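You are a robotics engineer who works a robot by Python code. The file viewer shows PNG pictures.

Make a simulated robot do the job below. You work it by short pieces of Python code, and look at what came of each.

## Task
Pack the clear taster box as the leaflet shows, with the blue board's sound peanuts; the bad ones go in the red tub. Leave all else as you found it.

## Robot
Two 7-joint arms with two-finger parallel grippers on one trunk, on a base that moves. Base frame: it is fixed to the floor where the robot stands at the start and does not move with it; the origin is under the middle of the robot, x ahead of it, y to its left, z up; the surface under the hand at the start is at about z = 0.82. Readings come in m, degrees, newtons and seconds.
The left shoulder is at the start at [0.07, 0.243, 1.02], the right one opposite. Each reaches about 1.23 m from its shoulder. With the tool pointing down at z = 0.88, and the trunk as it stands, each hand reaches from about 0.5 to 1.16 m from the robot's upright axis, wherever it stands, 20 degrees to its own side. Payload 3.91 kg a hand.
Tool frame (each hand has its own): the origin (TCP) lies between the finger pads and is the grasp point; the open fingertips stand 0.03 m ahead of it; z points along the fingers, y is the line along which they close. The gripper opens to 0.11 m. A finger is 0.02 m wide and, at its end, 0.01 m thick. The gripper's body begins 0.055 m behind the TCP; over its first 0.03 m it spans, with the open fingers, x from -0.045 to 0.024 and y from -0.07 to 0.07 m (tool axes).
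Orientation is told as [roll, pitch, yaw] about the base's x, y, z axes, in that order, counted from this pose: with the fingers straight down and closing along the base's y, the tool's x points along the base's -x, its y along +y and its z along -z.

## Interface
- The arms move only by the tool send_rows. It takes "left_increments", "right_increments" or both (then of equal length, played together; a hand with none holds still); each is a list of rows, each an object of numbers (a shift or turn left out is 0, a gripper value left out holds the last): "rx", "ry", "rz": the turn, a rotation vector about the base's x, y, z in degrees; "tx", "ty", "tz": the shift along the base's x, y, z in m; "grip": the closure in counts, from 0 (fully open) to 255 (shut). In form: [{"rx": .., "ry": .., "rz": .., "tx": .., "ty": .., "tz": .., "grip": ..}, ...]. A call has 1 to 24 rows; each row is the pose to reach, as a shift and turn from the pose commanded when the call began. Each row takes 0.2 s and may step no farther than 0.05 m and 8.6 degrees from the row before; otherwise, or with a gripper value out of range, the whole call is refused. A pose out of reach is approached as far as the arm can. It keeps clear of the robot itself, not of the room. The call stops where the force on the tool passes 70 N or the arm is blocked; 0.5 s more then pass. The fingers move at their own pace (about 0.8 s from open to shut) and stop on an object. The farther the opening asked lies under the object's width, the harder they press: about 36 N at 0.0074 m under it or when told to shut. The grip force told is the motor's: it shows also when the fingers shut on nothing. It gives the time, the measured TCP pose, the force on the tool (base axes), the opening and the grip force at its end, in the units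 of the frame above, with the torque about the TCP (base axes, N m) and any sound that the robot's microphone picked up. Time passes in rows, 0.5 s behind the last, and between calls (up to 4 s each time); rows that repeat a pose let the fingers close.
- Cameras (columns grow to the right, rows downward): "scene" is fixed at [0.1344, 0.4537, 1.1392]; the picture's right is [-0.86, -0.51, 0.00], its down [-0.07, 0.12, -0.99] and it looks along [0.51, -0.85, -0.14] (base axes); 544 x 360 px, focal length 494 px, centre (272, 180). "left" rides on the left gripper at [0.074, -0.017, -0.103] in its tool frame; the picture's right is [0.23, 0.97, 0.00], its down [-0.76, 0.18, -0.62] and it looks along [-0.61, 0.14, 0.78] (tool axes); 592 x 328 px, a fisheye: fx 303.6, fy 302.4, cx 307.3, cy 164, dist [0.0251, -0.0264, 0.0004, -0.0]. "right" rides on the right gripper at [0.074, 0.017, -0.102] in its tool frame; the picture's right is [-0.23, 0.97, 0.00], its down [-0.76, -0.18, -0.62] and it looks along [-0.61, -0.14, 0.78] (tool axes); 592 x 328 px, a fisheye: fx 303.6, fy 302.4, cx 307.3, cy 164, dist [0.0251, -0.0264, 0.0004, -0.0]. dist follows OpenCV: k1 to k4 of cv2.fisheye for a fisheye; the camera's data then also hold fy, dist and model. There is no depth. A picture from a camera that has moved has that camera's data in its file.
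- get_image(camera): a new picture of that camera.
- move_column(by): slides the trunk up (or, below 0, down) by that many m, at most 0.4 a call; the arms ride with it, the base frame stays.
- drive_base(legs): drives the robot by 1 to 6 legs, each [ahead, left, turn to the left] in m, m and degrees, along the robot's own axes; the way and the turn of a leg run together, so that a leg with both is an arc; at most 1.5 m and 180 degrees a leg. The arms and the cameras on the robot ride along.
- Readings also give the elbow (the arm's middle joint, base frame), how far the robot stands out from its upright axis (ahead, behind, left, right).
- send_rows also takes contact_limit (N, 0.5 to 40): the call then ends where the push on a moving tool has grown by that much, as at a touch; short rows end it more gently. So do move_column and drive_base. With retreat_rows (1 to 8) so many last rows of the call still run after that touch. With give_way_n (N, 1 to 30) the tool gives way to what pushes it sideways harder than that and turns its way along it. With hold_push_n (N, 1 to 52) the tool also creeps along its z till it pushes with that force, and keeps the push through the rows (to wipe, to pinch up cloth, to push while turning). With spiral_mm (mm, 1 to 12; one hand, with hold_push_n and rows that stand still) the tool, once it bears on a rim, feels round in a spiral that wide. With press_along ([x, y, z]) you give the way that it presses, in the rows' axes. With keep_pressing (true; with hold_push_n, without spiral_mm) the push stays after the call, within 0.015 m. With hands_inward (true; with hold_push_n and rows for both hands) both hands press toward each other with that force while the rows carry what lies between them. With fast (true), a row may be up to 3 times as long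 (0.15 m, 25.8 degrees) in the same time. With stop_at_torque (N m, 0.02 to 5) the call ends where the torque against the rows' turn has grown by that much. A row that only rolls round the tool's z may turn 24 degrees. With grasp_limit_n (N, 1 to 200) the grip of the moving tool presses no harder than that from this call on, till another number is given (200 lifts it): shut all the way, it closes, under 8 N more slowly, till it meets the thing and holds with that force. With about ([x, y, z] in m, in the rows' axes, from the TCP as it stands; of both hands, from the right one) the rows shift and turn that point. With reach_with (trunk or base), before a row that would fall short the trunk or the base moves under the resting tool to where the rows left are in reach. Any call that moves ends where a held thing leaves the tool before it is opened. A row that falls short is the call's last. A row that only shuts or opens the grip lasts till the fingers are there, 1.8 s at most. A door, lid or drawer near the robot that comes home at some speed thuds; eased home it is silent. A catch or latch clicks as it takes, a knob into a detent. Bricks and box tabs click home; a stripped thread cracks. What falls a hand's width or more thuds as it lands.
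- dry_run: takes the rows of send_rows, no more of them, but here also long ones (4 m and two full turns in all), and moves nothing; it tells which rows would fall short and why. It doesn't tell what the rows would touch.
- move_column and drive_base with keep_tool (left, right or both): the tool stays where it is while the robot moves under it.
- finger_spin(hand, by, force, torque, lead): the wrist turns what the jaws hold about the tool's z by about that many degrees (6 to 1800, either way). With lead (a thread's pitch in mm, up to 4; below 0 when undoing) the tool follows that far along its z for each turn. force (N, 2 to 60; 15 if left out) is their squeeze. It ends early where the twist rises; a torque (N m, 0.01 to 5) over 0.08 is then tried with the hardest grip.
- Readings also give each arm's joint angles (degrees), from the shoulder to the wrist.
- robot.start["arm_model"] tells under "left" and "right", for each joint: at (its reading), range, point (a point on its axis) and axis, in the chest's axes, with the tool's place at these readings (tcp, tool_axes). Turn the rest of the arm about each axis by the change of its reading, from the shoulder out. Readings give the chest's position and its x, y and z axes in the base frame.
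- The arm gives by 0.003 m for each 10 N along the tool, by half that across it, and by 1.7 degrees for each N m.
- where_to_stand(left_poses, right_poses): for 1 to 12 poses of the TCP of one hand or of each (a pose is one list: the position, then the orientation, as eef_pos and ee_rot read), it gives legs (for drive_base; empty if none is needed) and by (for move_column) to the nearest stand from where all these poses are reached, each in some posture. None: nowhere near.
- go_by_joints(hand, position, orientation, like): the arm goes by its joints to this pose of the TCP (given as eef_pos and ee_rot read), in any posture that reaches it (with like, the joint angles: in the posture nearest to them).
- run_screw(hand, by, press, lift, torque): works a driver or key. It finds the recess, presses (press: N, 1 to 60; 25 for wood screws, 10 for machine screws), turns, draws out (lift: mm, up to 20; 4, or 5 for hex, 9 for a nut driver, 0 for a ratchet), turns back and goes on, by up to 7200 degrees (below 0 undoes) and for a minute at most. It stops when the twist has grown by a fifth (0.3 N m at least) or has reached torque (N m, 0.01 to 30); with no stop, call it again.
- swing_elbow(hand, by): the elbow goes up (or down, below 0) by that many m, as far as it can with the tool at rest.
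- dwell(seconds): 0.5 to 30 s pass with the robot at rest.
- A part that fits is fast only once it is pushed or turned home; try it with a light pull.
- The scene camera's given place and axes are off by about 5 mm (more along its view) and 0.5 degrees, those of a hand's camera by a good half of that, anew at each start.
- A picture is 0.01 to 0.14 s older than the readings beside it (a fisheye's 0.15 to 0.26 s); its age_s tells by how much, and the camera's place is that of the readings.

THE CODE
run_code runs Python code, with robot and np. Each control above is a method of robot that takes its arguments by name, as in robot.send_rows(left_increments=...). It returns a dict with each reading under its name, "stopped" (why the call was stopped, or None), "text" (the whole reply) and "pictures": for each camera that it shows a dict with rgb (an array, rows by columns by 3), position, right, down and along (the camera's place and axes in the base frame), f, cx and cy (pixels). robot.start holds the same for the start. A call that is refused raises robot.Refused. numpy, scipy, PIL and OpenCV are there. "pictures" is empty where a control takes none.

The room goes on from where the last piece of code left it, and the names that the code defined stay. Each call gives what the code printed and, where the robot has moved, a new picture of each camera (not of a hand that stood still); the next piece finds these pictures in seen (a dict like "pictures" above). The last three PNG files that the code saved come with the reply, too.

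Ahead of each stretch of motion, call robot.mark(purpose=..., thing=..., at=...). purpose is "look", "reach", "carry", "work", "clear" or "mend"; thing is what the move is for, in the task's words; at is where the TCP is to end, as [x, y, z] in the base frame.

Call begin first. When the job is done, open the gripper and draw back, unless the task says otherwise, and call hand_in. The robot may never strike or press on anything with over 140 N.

Request:
begin()

```text
The code runs in /workdir/runs/start0.
clock: 0.0
left_eef_pos: [0.8133, -0.0627, 1.0666]
left_ee_rot: [0.1, -0.1, 0.0]
left_ft_force: [0.5, -0.7, 0.2]
left_moment: [-0.03, 0.0, -0.02]
left_finger_gap: 0.1099
left_finger_force: 0.2
left_joint angles: [91.5, 14.6, -64.6, 82.9, 87.8, -115.4, 68.0]
left_elbow: [0.602, 0.3491, 1.0493]
right_eef_pos: [0.5355, -0.7079, 1.0433]
right_ee_rot: [0.0, 0.1, -0.2]
right_ft_force: [-0.2, 0.8, 0.4]
right_moment: [0.02, -0.05, -0.02]
right_finger_gap: 0.1101
right_finger_force: 0.1
right_joint angles: [-41.6, 87.3, 68.5, 106.2, 95.5, -116.0, 15.1]
right_elbow: [0.0861, -0.7823, 1.0172]
trunk travel left (down, up): [-0.465, 0.475]
robot x, y, heading: [0.0022, -0.0053, -0.2]
stands out: [0.874, 0.27, 0.436, 0.862]
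chest position: [0.0092, -0.0043, 1.0193]
chest axes: [[1.0, 0.0, -0.0082], [0.0, 1.0, 0.0048], [0.0082, -0.0048, 1.0]]
at 0 s; pictures: scene, right, left
```

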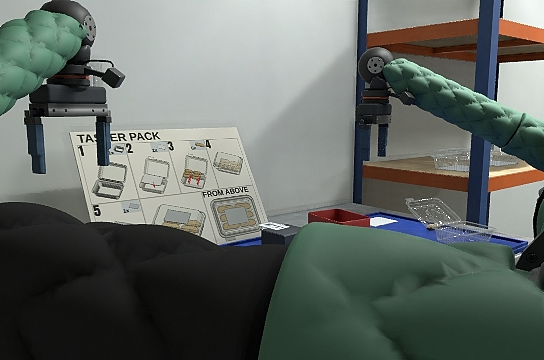

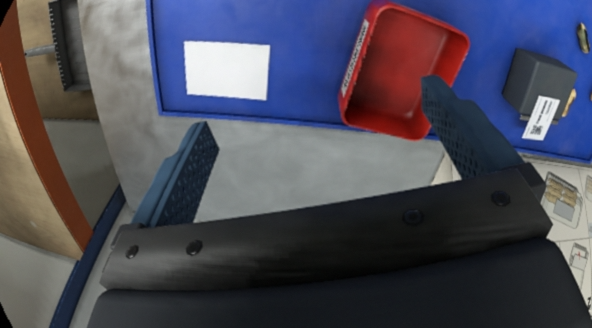

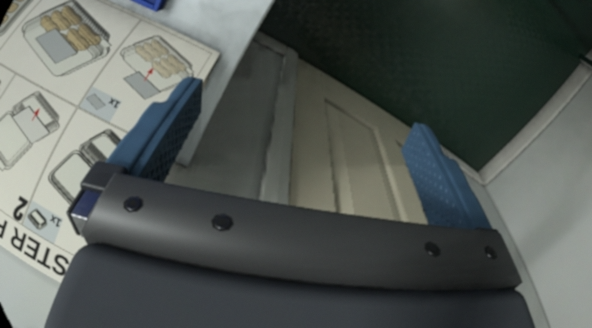

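```python
import numpy as np, cv2, json
from PIL import Image
print(robot.start.keys())
for k,v in robot.start.items():
    if k not in ('pictures','text'): print(k, v)
P=robot.start['pictures']
for c,p in P.items():
    print(c,{k:v for k,v in p.items() if k!='rgb'})
def up(rgb,box=None,s=3,name='a.png'):
    im=Image.fromarray(rgb)
    if box: im=im.crop(box)
    im=im.resize((int(im.width*s),int(im.height*s)),Image.LANCZOS); im.save(name)
up(P['scene']['rgb'],(60,115,280,255),6,'a.png')
up(P['scene']['rgb'],(250,140,544,270),5,'b.png')
up(P['left']['rgb'],(0,0,300,328),4,'c.png')
```

```text
dict_keys(['stopped', 'text', 'clock', 'left_eef_pos', 'left_ee_rot', 'left_ft_force', 'left_moment', 'left_finger_gap', 'left_finger_force', 'left_joint angles', 'left_elbow', 'right_eef_pos', 'right_ee_rot', 'right_ft_force', 'right_moment', 'right_finger_gap', 'right_finger_force', 'right_joint angles', 'right_elbow', 'trunk travel left (down, up)', 'robot x, y, heading', 'stands out', 'chest position', 'chest axes', 'pictures', 'arm_model'])
stopped None
clock 0.0
left_eef_pos [0.8133, -0.0627, 1.0666]
left_ee_rot [0.1, -0.1, 0.0]
left_ft_force [0.5, -0.7, 0.2]
left_moment [-0.03, 0.0, -0.02]
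left_finger_gap 0.1099
left_finger_force 0.2
left_joint angles [91.5, 14.6, -64.6, 82.9, 87.8, -115.4, 68.0]
left_elbow [0.602, 0.3491, 1.0493]
right_eef_pos [0.5355, -0.7079, 1.0433]
right_ee_rot [0.0, 0.1, -0.2]
right_ft_force [-0.2, 0.8, 0.4]
right_moment [0.02, -0.05, -0.02]
right_finger_gap 0.1101
right_finger_force 0.1
right_joint angles [-41.6, 87.3, 68.5, 106.2, 95.5, -116.0, 15.1]
right_elbow [0.0861, -0.7823, 1.0172]
trunk travel left (down, up) [-0.465, 0.475]
robot x, y, heading [0.0022, -0.0053, -0.2]
stands out [0.874, 0.27, 0.436, 0.862]
chest position [0.0092, -0.0043, 1.0193]
chest axes [[1.0, 0.0, -0.0082], [0.0, 1.0, 0.0048], [0.0082, -0.0048, 1.0]]
arm_model {'left': {'at': [91.45, 14.63, -64.62, 82.89, 87.77, -115.38, 67.99], 'range': [[-66.0, 170.0], [-23.0, 147.0], [-147.0, 147.0], [2.0, 144.0], [-164.0, 164.0], [-115.0, 115.0], [-172.0, 172.0]], 'point': [[0.0616, 0.1607, 0.0005], [0.0616, 0.2474, 0.0001], [0.2185, 0.2884, 0.0052], [0.5925, 0.3517, 0.0334], [0.6801, 0.2317, 0.1029], [0.7927, -0.0514, 0.2525], [0.7936, -0.0519, 0.1975]], 'axis': [[0.0, -1.0, 0.0048], [-0.0336, 0.0048, 0.9994], [-0.967, -0.2527, -0.0313], [0.1386, -0.4189, -0.8974], [-0.3318, 0.8341, -0.4406], [-0.927, -0.3748, -0.0115], [-0.0157, 0.0081, 0.9998]], 'slides': [False, False, False, False, False, False, False], 'tcp': [0.7957, -0.053, 0.0625], 'tool_axes': [[-0.9999, -0.0001, -0.0157], [0.0, 1.0, -0.0081], [0.0157, -0.0081, -0.9998]]}, 'right': {'at': [-41.63, 87.27, 68.55, 106.22, 95.49, -115.99, 15.15], 'range': [[-66.0, 170.0], [-23.0, 147.0], [-147.0, 147.0], [2.0, 144.0], [-164.0, 164.0], [-115.0, 115.0], [-172.0, 172.0]], 'point': [[0.0616, -0.151, 0.002], [0.0616, -0.2376, 0.0024], [0.0565, -0.3997, -0.0027], [0.0775, -0.7795, 0.0026], [0.2231, -0.7774, 0.0781],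 [0.5152, -0.6965, 0.2308], [0.5161, -0.697, 0.1758]], 'axis': [[0.0, -1.0, 0.0048], [-0.7529, 0.0032, 0.6581], [-0.0314, -0.999, -0.0311], [-0.4603, -0.0132, 0.8877], [0.8607, 0.2385, 0.4499], [0.2607, -0.9653, 0.013], [0.0159, -0.0092, -0.9998]], 'slides': [False, False, False, False, False, False, False], 'tcp': [0.5183, -0.6982, 0.0409], 'tool_axes': [[-0.9999, 0.0005, -0.0159], [0.0006, 1.0, -0.0092], [0.0159, -0.0092, -0.9998]]}}
scene {'position': array([0.1344, 0.4537, 1.1392]), 'right': array([-0.8589, -0.5121,  0.    ]), 'down': array([-0.074 ,  0.1241, -0.9895]), 'along': array([ 0.5067, -0.8499, -0.1444]), 'f': 494.5, 'cx': 272.0, 'cy': 180.0, 'age_s': 0.055}
right {'position': array([ 0.4634, -0.6903,  1.1463]), 'right': array([0.2265, 0.974 , 0.    ]), 'down': array([ 0.7627, -0.1774,  0.622 ]), 'along': array([ 0.6059, -0.141 , -0.783 ]), 'f': 303.6, 'cx': 307.3, 'cy': 164.0, 'fy': 302.4, 'dist': array([ 0.0251, -0.0264,  0.0004, -0.    ]), 'model': 'fisheye', 'age_s': 0.202}
left {'position': array([ 0.7399, -0.0812,  1.1694]), 'right': array([-0.2271,  0.9739,  0.0012]), 'down': array([0.7621, 0.1769, 0.6228]), 'along': array([ 0.6064,  0.1423, -0.7823]), 'f': 303.6, 'cx': 307.3, 'cy': 164.0, 'fy': 302.4, 'dist': array([ 0.0251, -0.0264,  0.0004, -0.    ]), 'model': 'fisheye', 'age_s': 0.173}
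at 0 s; pictures: a.png, b.png, c.png
```

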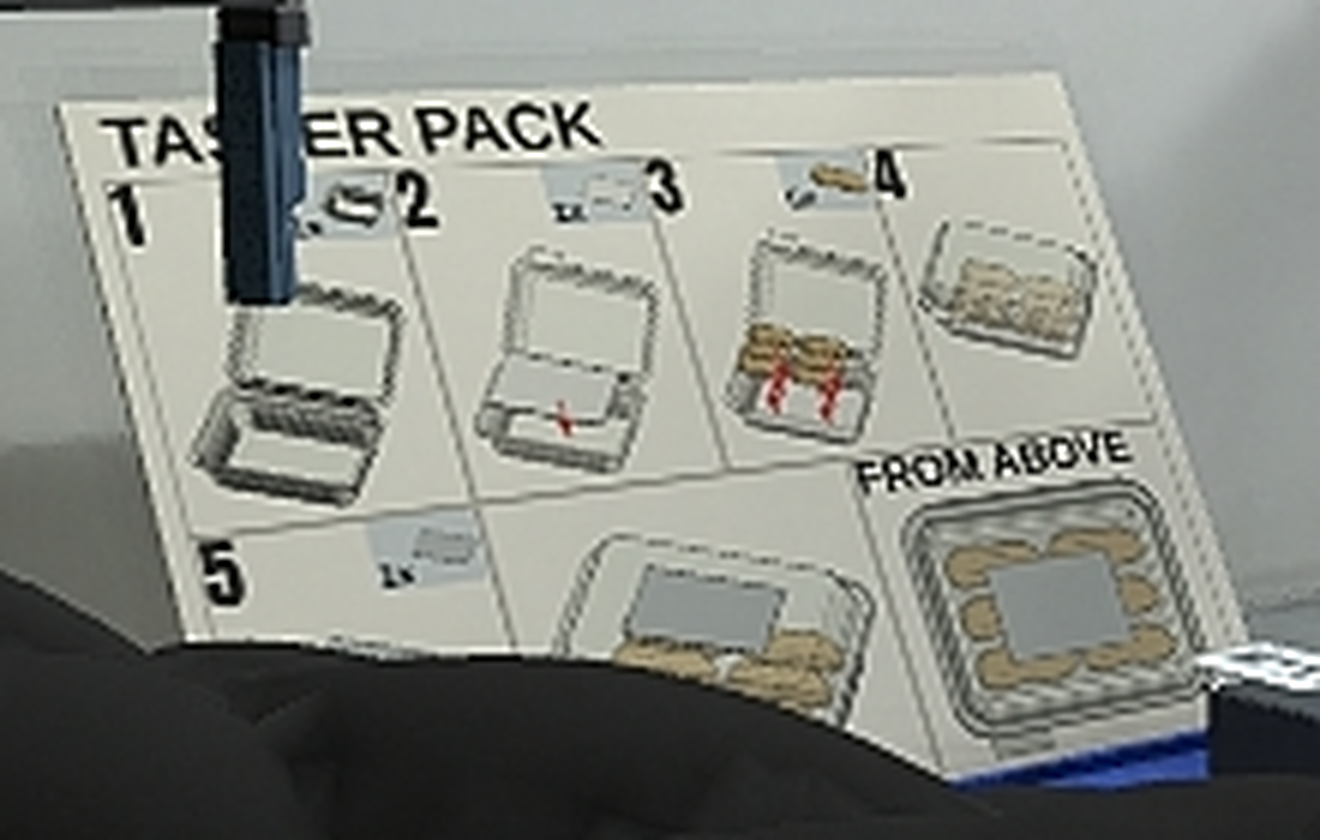

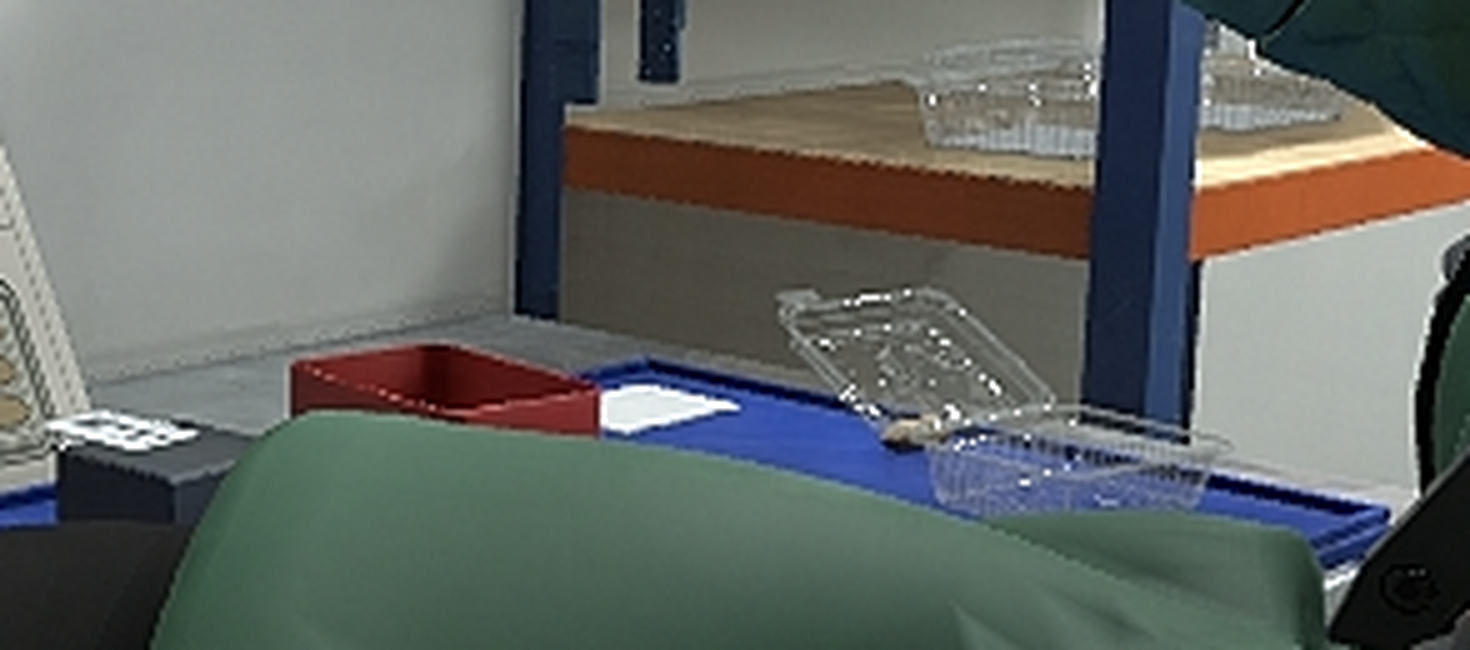

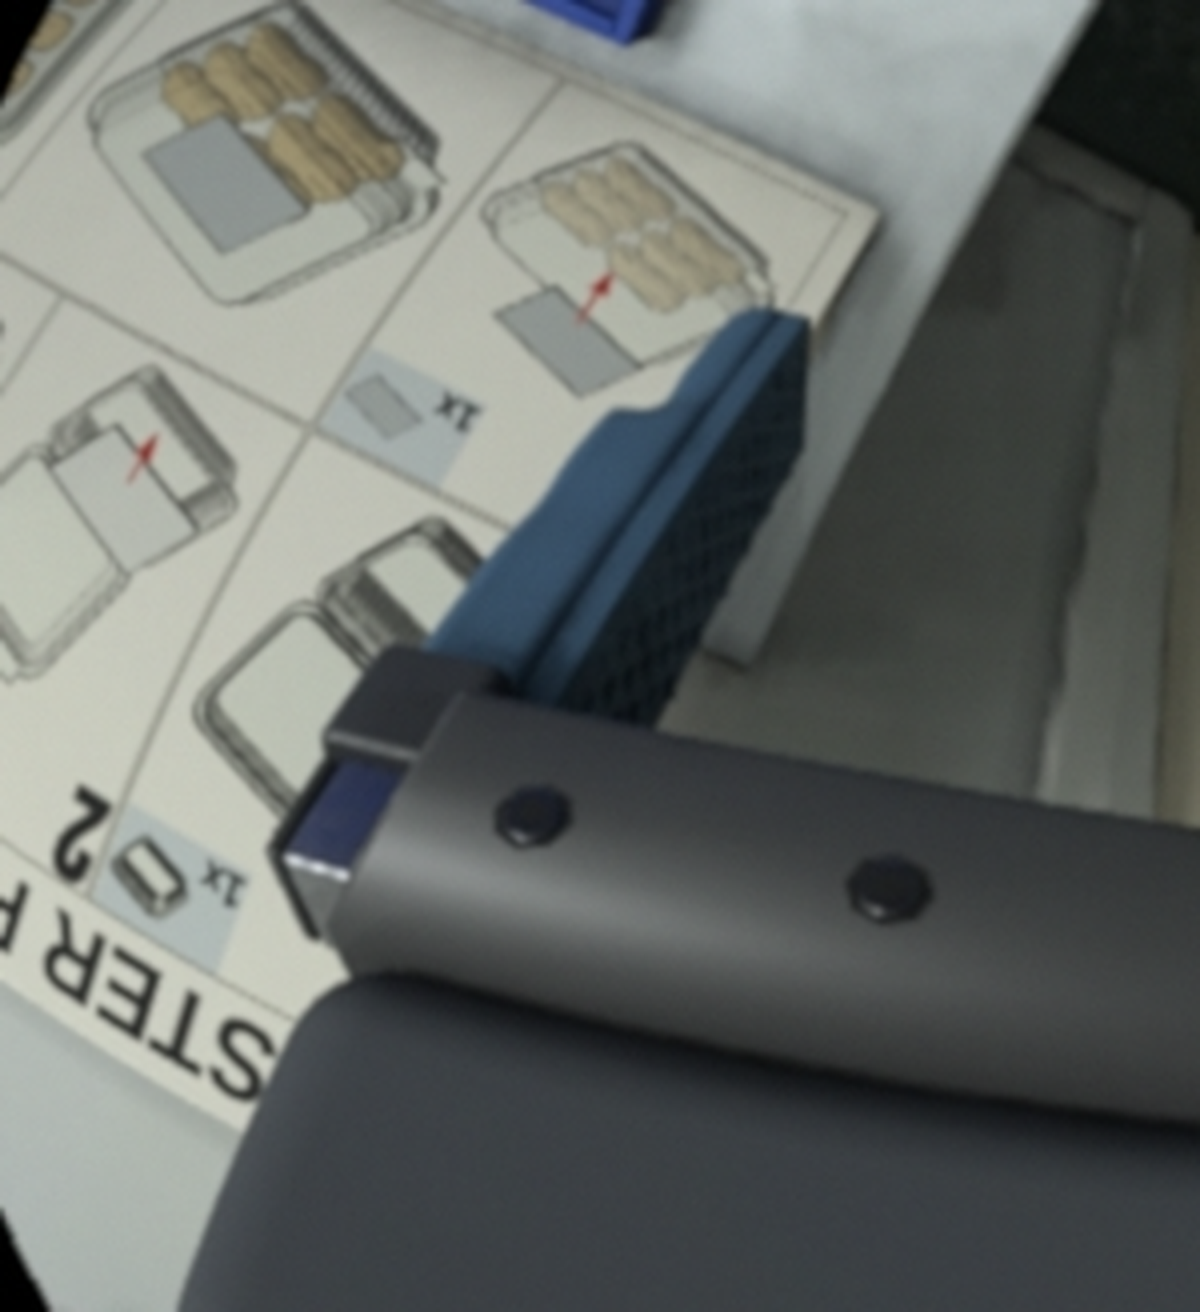

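```python
from scipy.spatial.transform import Rotation as R
def proj(p,X):
    X=np.asarray(X,float); d=X-np.asarray(p['position'])
    x=d@p['right']; y=d@p['down']; z=d@p['along']
    if p.get('model')=='fisheye':
        r=np.hypot(x,y); th=np.arctan2(r,z); k=p['dist']
        td=th*(1+k[0]*th**2+k[1]*th**4+k[2]*th**6+k[3]*th**8)
        s=td/np.maximum(r,1e-9)
        u=p['cx']+p['f']*x*s; v=p['cy']+p['fy']*y*s
        bad=th>1.35
        u=np.where(bad,-1e4,u); v=np.where(bad,-1e4,v)
    else:
        u=p['cx']+p['f']*x/z; v=p['cy']+p['f']*y/z
        u=np.where(z<=0,-1e4,u)
    return np.stack([u,v],-1)
def ray(p,u,v):
    if p.get('model')=='fisheye':
        a=(u-p['cx'])/p['f']; b=(v-p['cy'])/p['fy']; td=np.hypot(a,b); k=p['dist']; th=td
        for _ in range(30):
            f=th*(1+k[0]*th**2+k[1]*th**4+k[2]*th**6)-td
            th-=f/(1+3*k[0]*th**2+5*k[1]*th**4+7*k[2]*th**6)
        s=np.sin(th)/max(td,1e-9)
        d=a*s*p['right']+b*s*p['down']+np.cos(th)*p['along']
    else:
        d=(u-p['cx'])/p['f']*p['right']+(v-p['cy'])/p['f']*p['down']+p['along']
    return d/np.linalg.norm(d)
def onz(p,u,v,z):
    d=ray(p,u,v); o=np.asarray(p['position']); return o+d*(z-o[2])/d[2]
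def tri(obs):
    A=np.zeros((3,3)); b=np.zeros(3)
    for p,u,v in obs:
        d=ray(p,u,v); M=np.eye(3)-np.outer(d,d); A+=M; b+=M@p['position']
    X=np.linalg.solve(A,b)
    return X,[np.round(proj(p,X)-[u,v],1) for p,u,v in obs]
def ortho(p,z,xr,yr,res=0.0005,name=None,grid=0.05):
    # picture: up = +x, left = +y
    xs=np.arange(xr[1],xr[0],-res); ys=np.arange(yr[1],yr[0],-res)
    X=np.stack(list(np.meshgrid(xs,ys,indexing='ij'))+[np.full((len(xs),len(ys)),z)],-1)
    uv=proj(p,X).astype(np.float32)
    im=cv2.remap(p['rgb'],uv[...,0],uv[...,1],cv2.INTER_CUBIC)
    im=np.ascontiguousarray(im)
    if grid:
        for gx in np.arange(np.ceil(xr[0]/grid)*grid,xr[1],grid):
            r=int(round((xr[1]-gx)/res)); cv2.line(im,(0,r),(12,r),(255,255,0),1); cv2.putText(im,'%.2f'%gx,(14,r+4),0,0.45,(255,255,0),1)
            for gy in np.arange(np.ceil(yr[0]/grid)*grid,yr[1],grid):
                c=int(round((yr[1]-gy)/res)); cv2.drawMarker(im,(c,r),(255,255,0),cv2.MARKER_CROSS,5,1)
        for gy in np.arange(np.ceil(yr[0]/grid)*grid,yr[1],grid):
            c=int(round((yr[1]-gy)/res)); cv2.putText(im,'%.2f'%gy,(c-22,14),0,0.45,(255,255,0),1)
    if name: Image.fromarray(im).save(name)
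    return im
ortho(P['right'],0.825,(0.35,0.95),(-1.1,-0.1),0.0007,'a.png')
ortho(P['left'],0.825,(0.45,1.05),(-0.6,0.2),0.0007,'b.png')
up(P['right']['rgb'],None,2.5,'c.png')
```

```text
at 0 s; pictures: a.png, b.png, c.png
```

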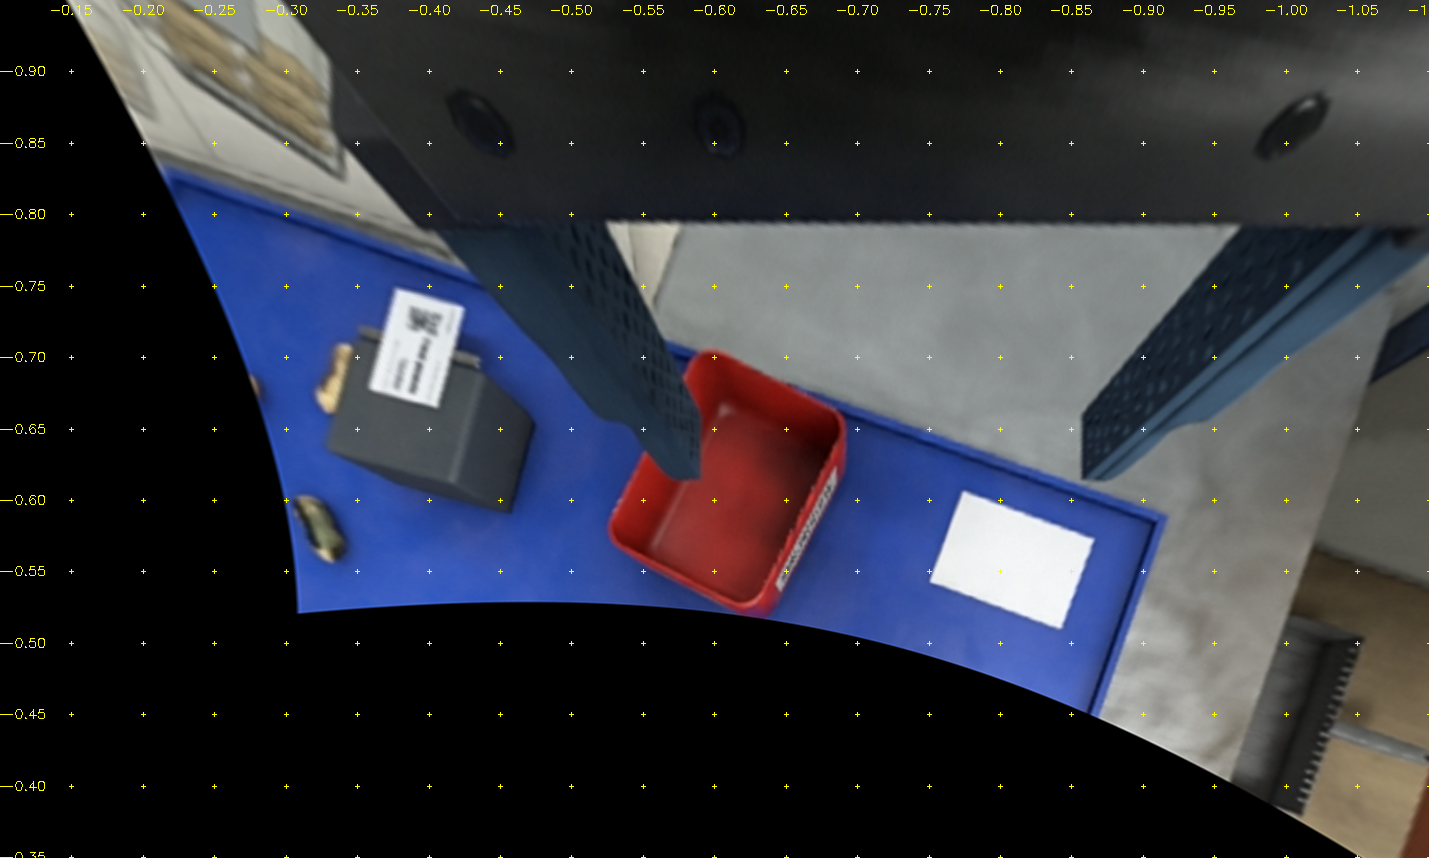

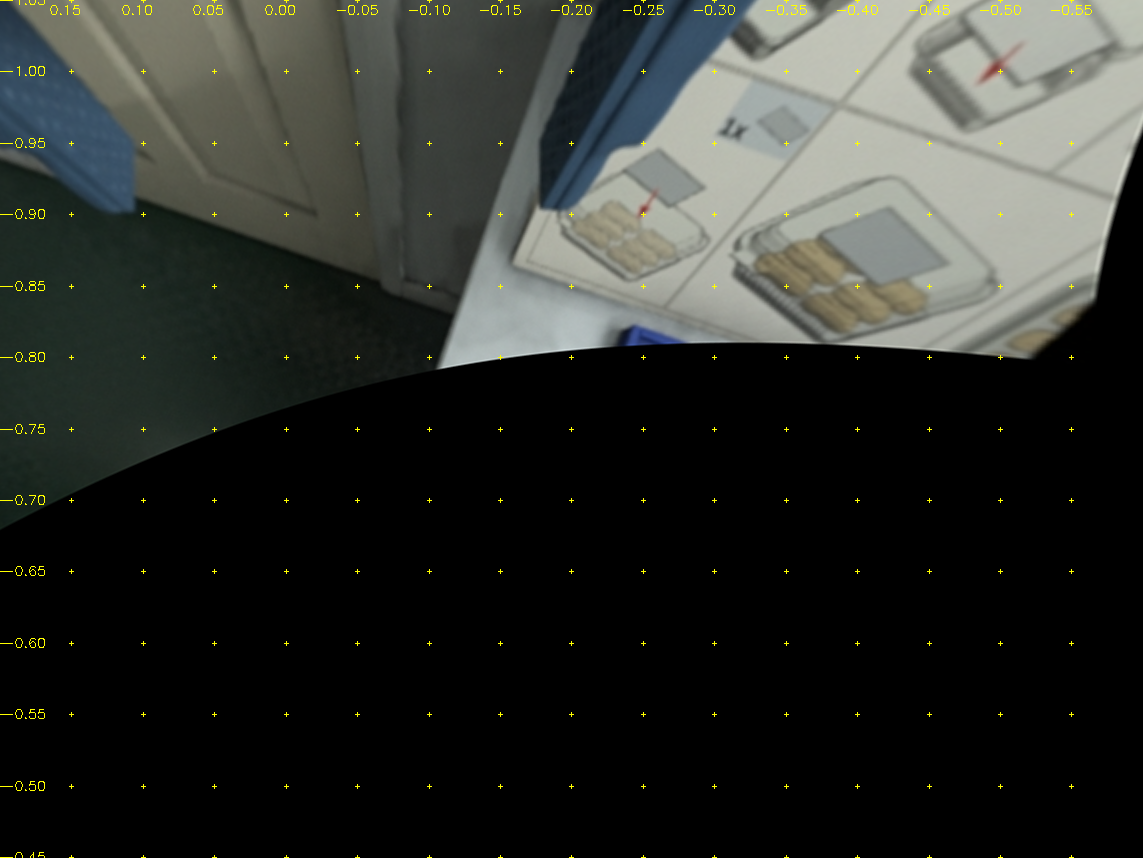

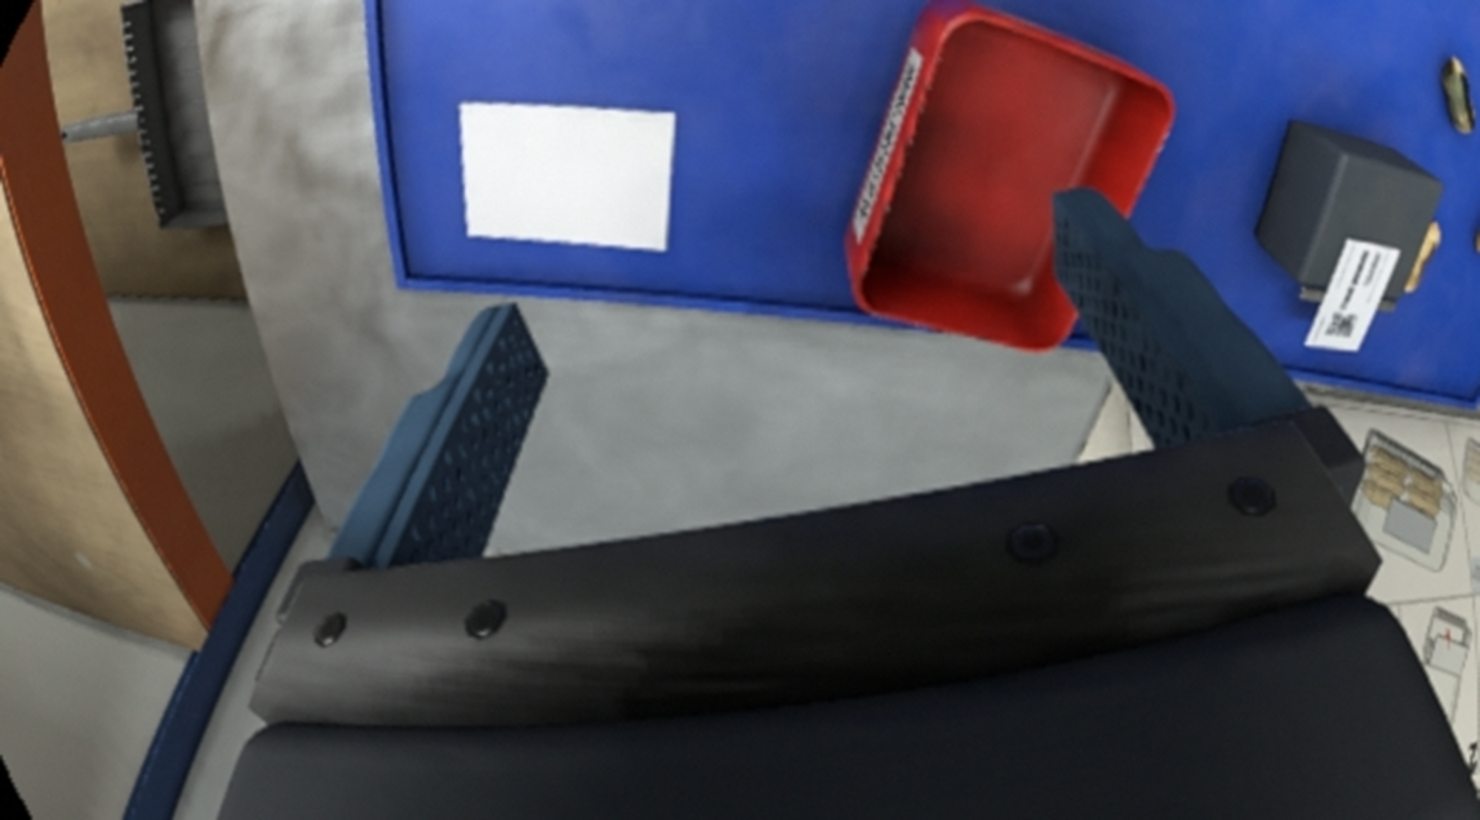

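```python
S=P['scene']
for n,(u,v,z) in dict(farR=(250+645/5,140+360/5,0.83),nearR=(250+1388/5,140+510/5,0.83),pea=(250+910/5,140+440/5,0.826),boxA=(250+940/5,140+512/5,0.822),boxB=(250+1200/5,140+505/5,0.822),postfoot=(250+540/5,140+318/5,0.82)).items():
    print(n,onz(S,u,v,z).round(3))
Rr=P['right']
print(tri([(S,250+645/5,140+360/5),(Rr,400/2.5,287/2.5)]))
print('label corner',tri([(S,250+48/5,140+424/5),(Rr,1358/2.5,351/2.5)]))
print('tub', tri([(S,250+445/5,140+345/5),(Rr,865/2.5,312/2.5)]))
print(robot.start['text'])
import inspect
print([m for m in dir(robot) if not m.startswith('_')])
up(S['rgb'],(350,0,544,280),5,'a.png')
```

```text
farR [ 0.603 -0.96   0.83 ]
nearR [ 0.196 -0.812  0.83 ]
pea [ 0.423 -0.853  0.826]
boxA [ 0.381 -0.732  0.822]
boxB [ 0.276 -0.809  0.822]
postfoot [ 0.724 -1.101  0.82 ]
(array([ 0.58356837, -0.90291312,  0.84228861]), [array([0.3, 0. ]), array([0.4, 0.6])])
label corner (array([ 0.69534417, -0.43517073,  0.88690396]), [array([0.2, 0.2]), array([0.2, 0.4])])
tub (array([ 0.62060075, -0.68869963,  0.88697978]), [array([-1. , -0.7]), array([-1.2, -2.6])])
clock: 0.0
left_eef_pos: [0.8133, -0.0627, 1.0666]
left_ee_rot: [0.1, -0.1, 0.0]
left_ft_force: [0.5, -0.7, 0.2]
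left_moment: [-0.03, 0.0, -0.02]
left_finger_gap: 0.1099
left_finger_force: 0.2
left_joint angles: [91.5, 14.6, -64.6, 82.9, 87.8, -115.4, 68.0]
left_elbow: [0.602, 0.3491, 1.0493]
right_eef_pos: [0.5355, -0.7079, 1.0433]
right_ee_rot: [0.0, 0.1, -0.2]
right_ft_force: [-0.2, 0.8, 0.4]
right_moment: [0.02, -0.05, -0.02]
right_finger_gap: 0.1101
right_finger_force: 0.1
right_joint angles: [-41.6, 87.3, 68.5, 106.2, 95.5, -116.0, 15.1]
right_elbow: [0.0861, -0.7823, 1.0172]
trunk travel left (down, up): [-0.465, 0.475]
robot x, y, heading: [0.0022, -0.0053, -0.2]
stands out: [0.874, 0.27, 0.436, 0.862]
chest position: [0.0092, -0.0043, 1.0193]
chest axes: [[1.0, 0.0, -0.0082], [0.0, 1.0, 0.0048], [0.0082, -0.0048, 1.0]]
['Refused', 'start']
at 0 s; pictures: a.png
```

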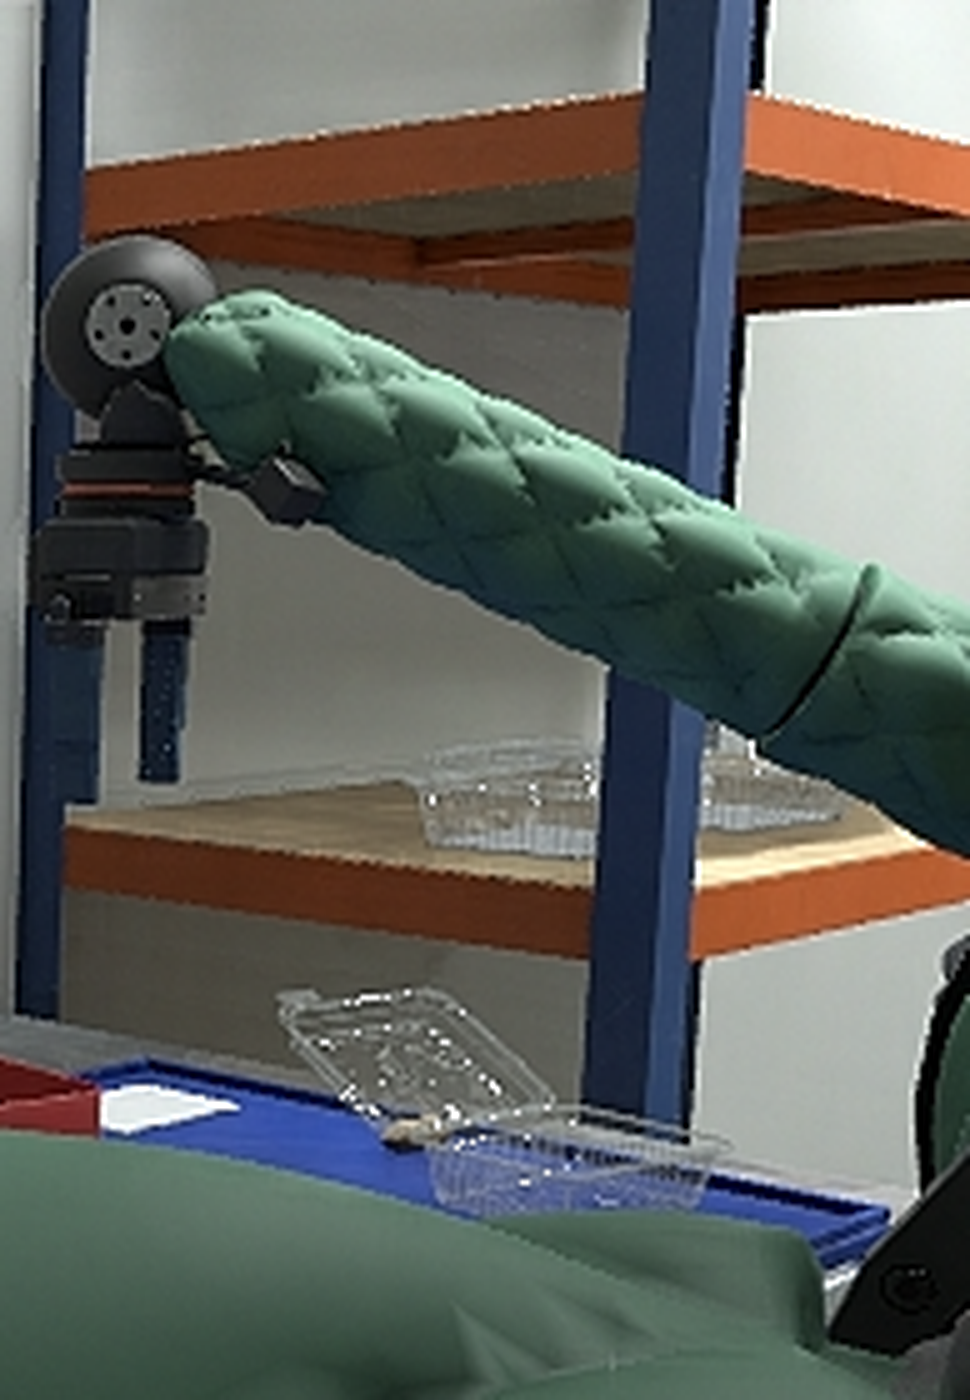

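```python
robot.mark(purpose="look", thing="blue board with peanuts", at=[0.5355,-0.7079,1.26])
r=robot.move_column(by=0.22)
print(r['text'])
```

```text
clock: 3.2
left_eef_pos: [0.8153, -0.0638, 1.287]
left_ee_rot: [0.2, 0.0, 0.0]
left_ft_force: [-1.0, -1.0, -0.8]
left_moment: [-0.02, 0.0, -0.04]
left_finger_gap: 0.1099
left_finger_force: 0.1
left_joint angles: [91.5, 14.7, -64.6, 83.0, 87.9, -115.5, 68.1]
left_elbow: [0.5995, 0.3462, 1.2697]
right_eef_pos: [0.5371, -0.7103, 1.2646]
right_ee_rot: [0.1, 0.2, -0.2]
right_ft_force: [-0.2, -0.6, 0.3]
right_moment: [-0.01, 0.02, 0.0]
right_finger_gap: 0.1101
right_finger_force: 0.1
right_joint angles: [-40.5, 87.2, 67.5, 106.4, 95.5, -116.2, 15.3]
right_elbow: [0.0836, -0.7823, 1.2359]
trunk travel left (down, up): [-0.685, 0.255]
robot x, y, heading: [0.0022, -0.0053, -0.2]
stands out: [0.875, 0.27, 0.435, 0.863]
chest position: [0.0104, -0.0058, 1.2387]
chest axes: [[1.0, 0.0, -0.0086], [0.0, 1.0, 0.005], [0.0086, -0.005, 1.0]]
at 3 s; pictures: scene, right, left
```

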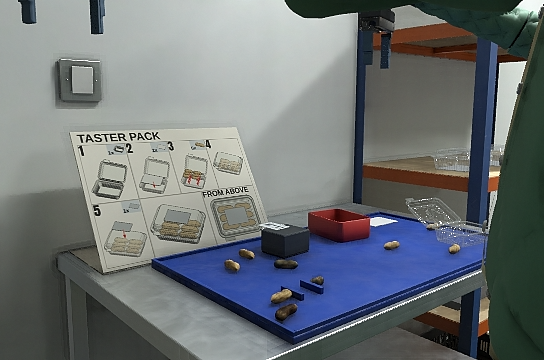

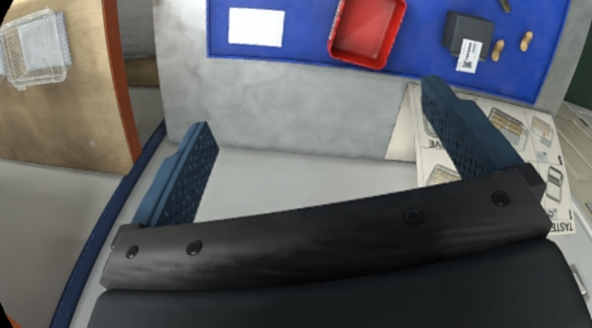

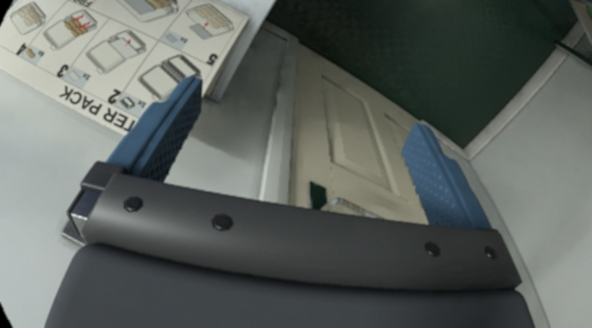

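```python
P1=dict(seen)
def snap(cam,n=6):
    ims=[]; 
    for i in range(n):
        p=robot.get_image(camera=cam)['pictures'][cam]; ims.append(p['rgb'].astype(float))
    p=dict(p); p['rgb']=np.clip(np.mean(ims,0)+.5,0,255).astype(np.uint8); return p
S1=snap('scene',6)
up(S1['rgb'],(60,115,280,280),6,'a.png')
up(S1['rgb'],(200,195,360,335),8,'b.png')
up(S1['rgb'],(350,180,500,280),9,'c.png')
```

```text
at 3 s; pictures: a.png, b.png, c.png
```

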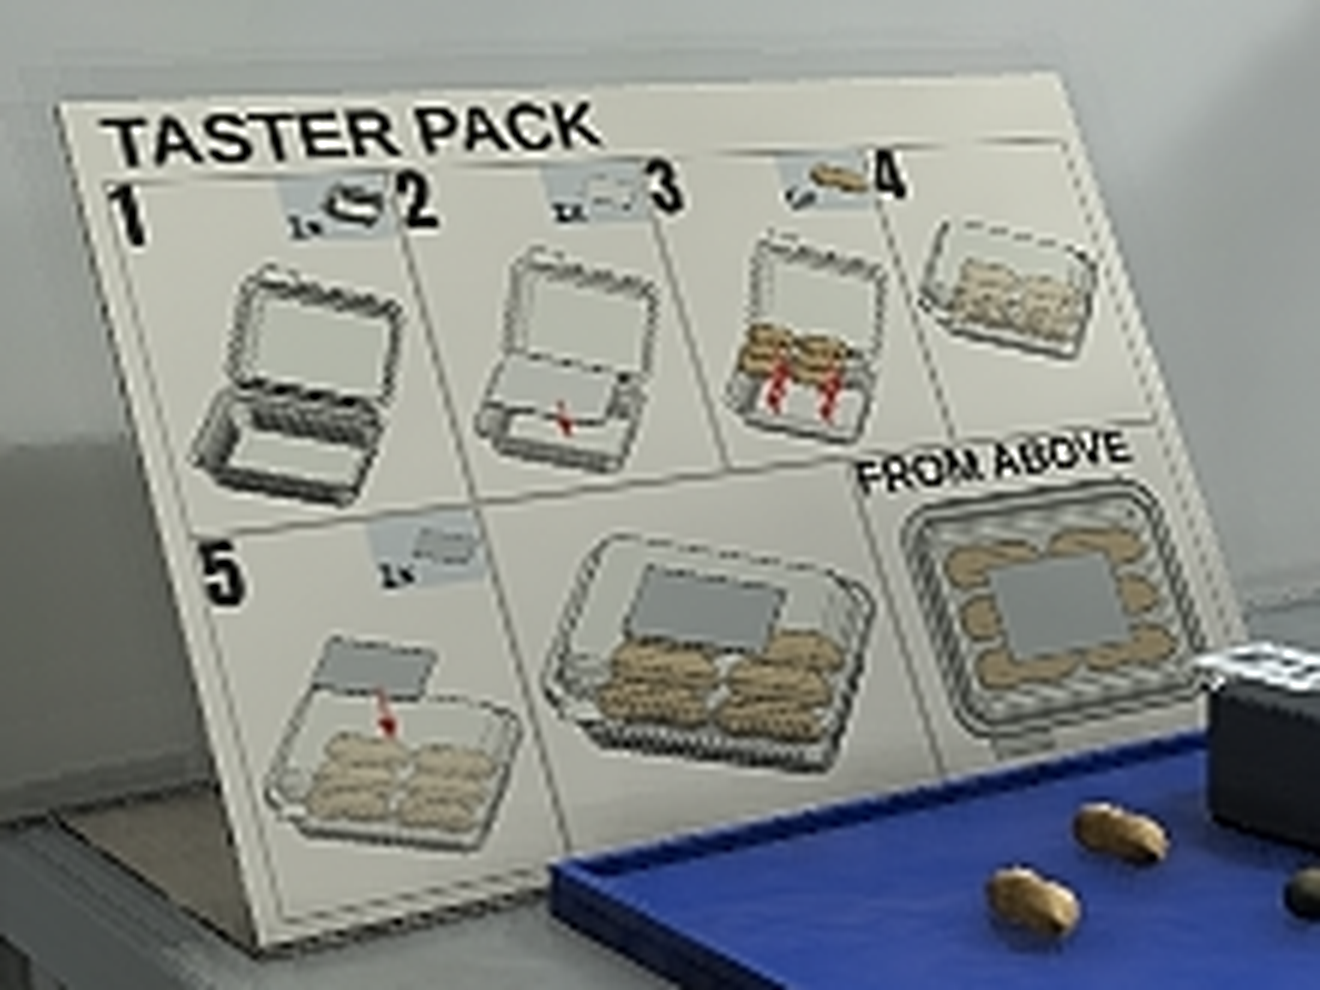

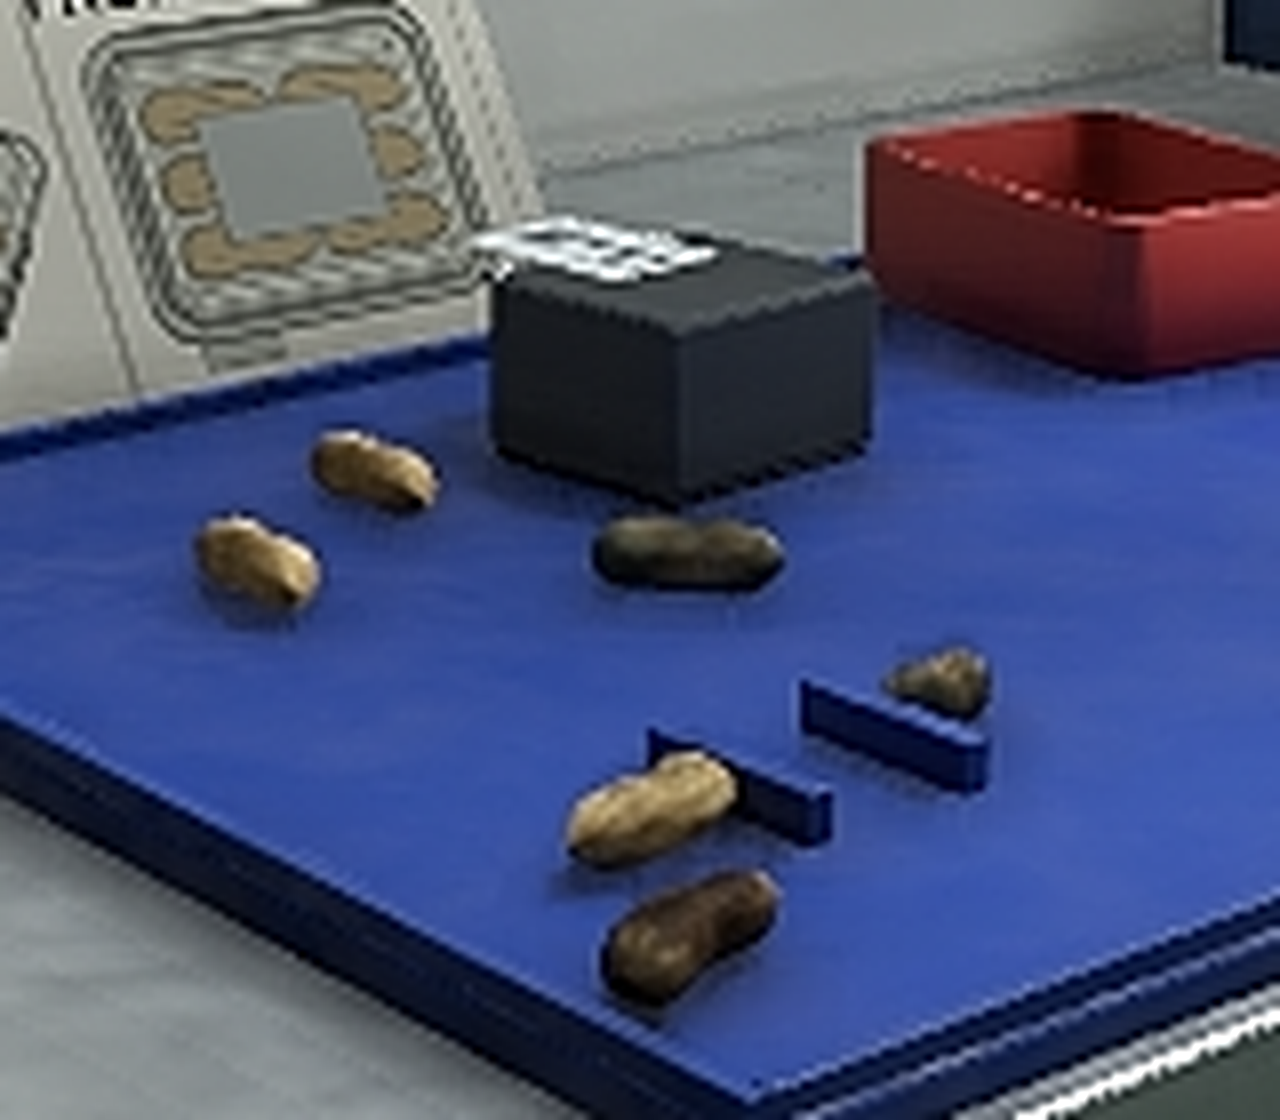

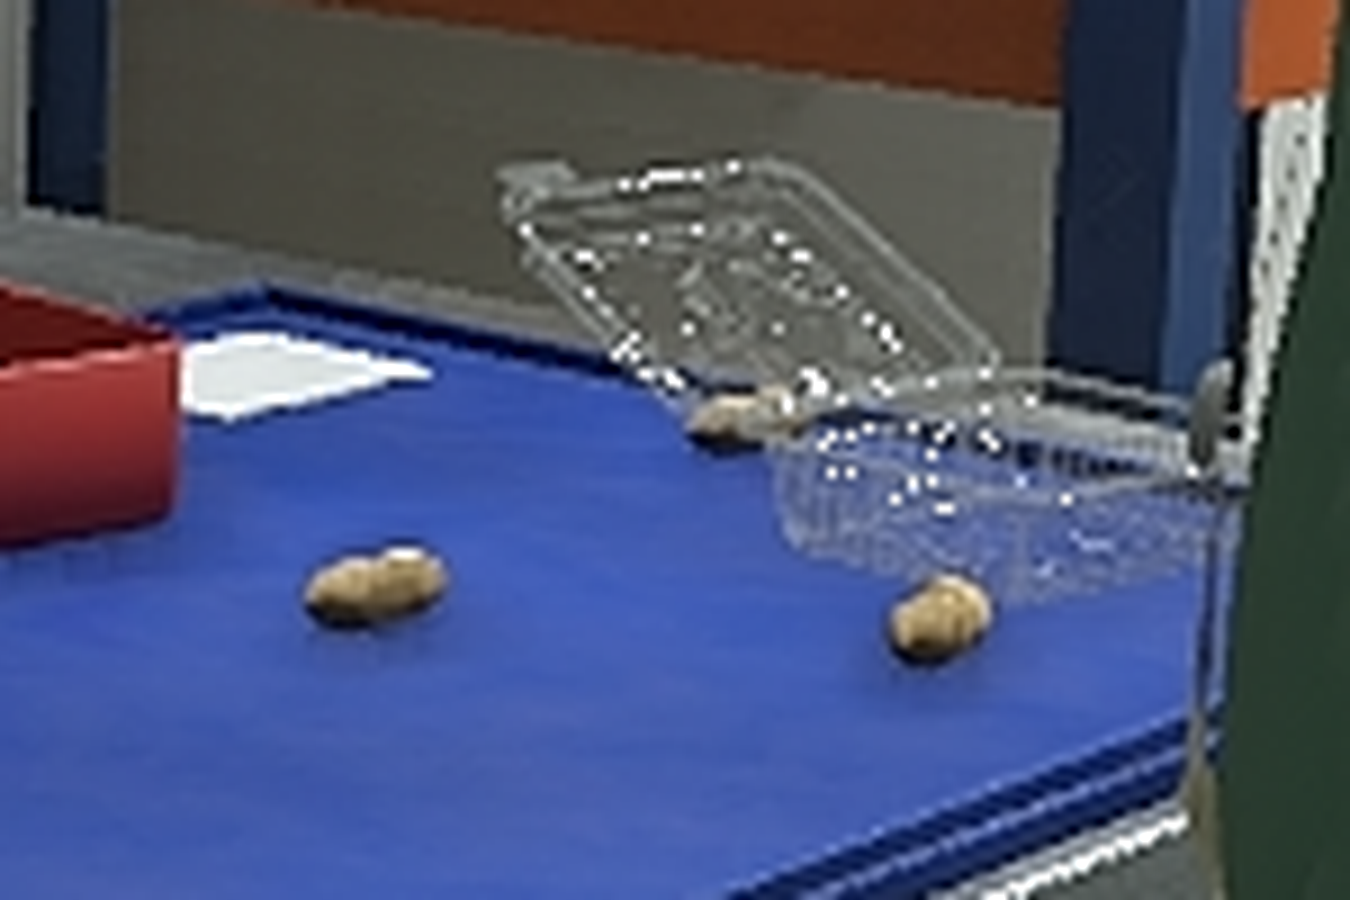

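```python
L1=snap('left',8); R1=snap('right',8)
im=Image.fromarray(L1['rgb']).crop((0,0,260,150)).rotate(180).resize((1560,900),Image.LANCZOS); im.save('a.png')
ortho(S1,0.835,(0.15,0.90),(-1.0,-0.05),0.0007,'b.png')
up(R1['rgb'],(400,0,592,240),6,'c.png')
```

```text
at 3 s; pictures: a.png, b.png, c.png
```

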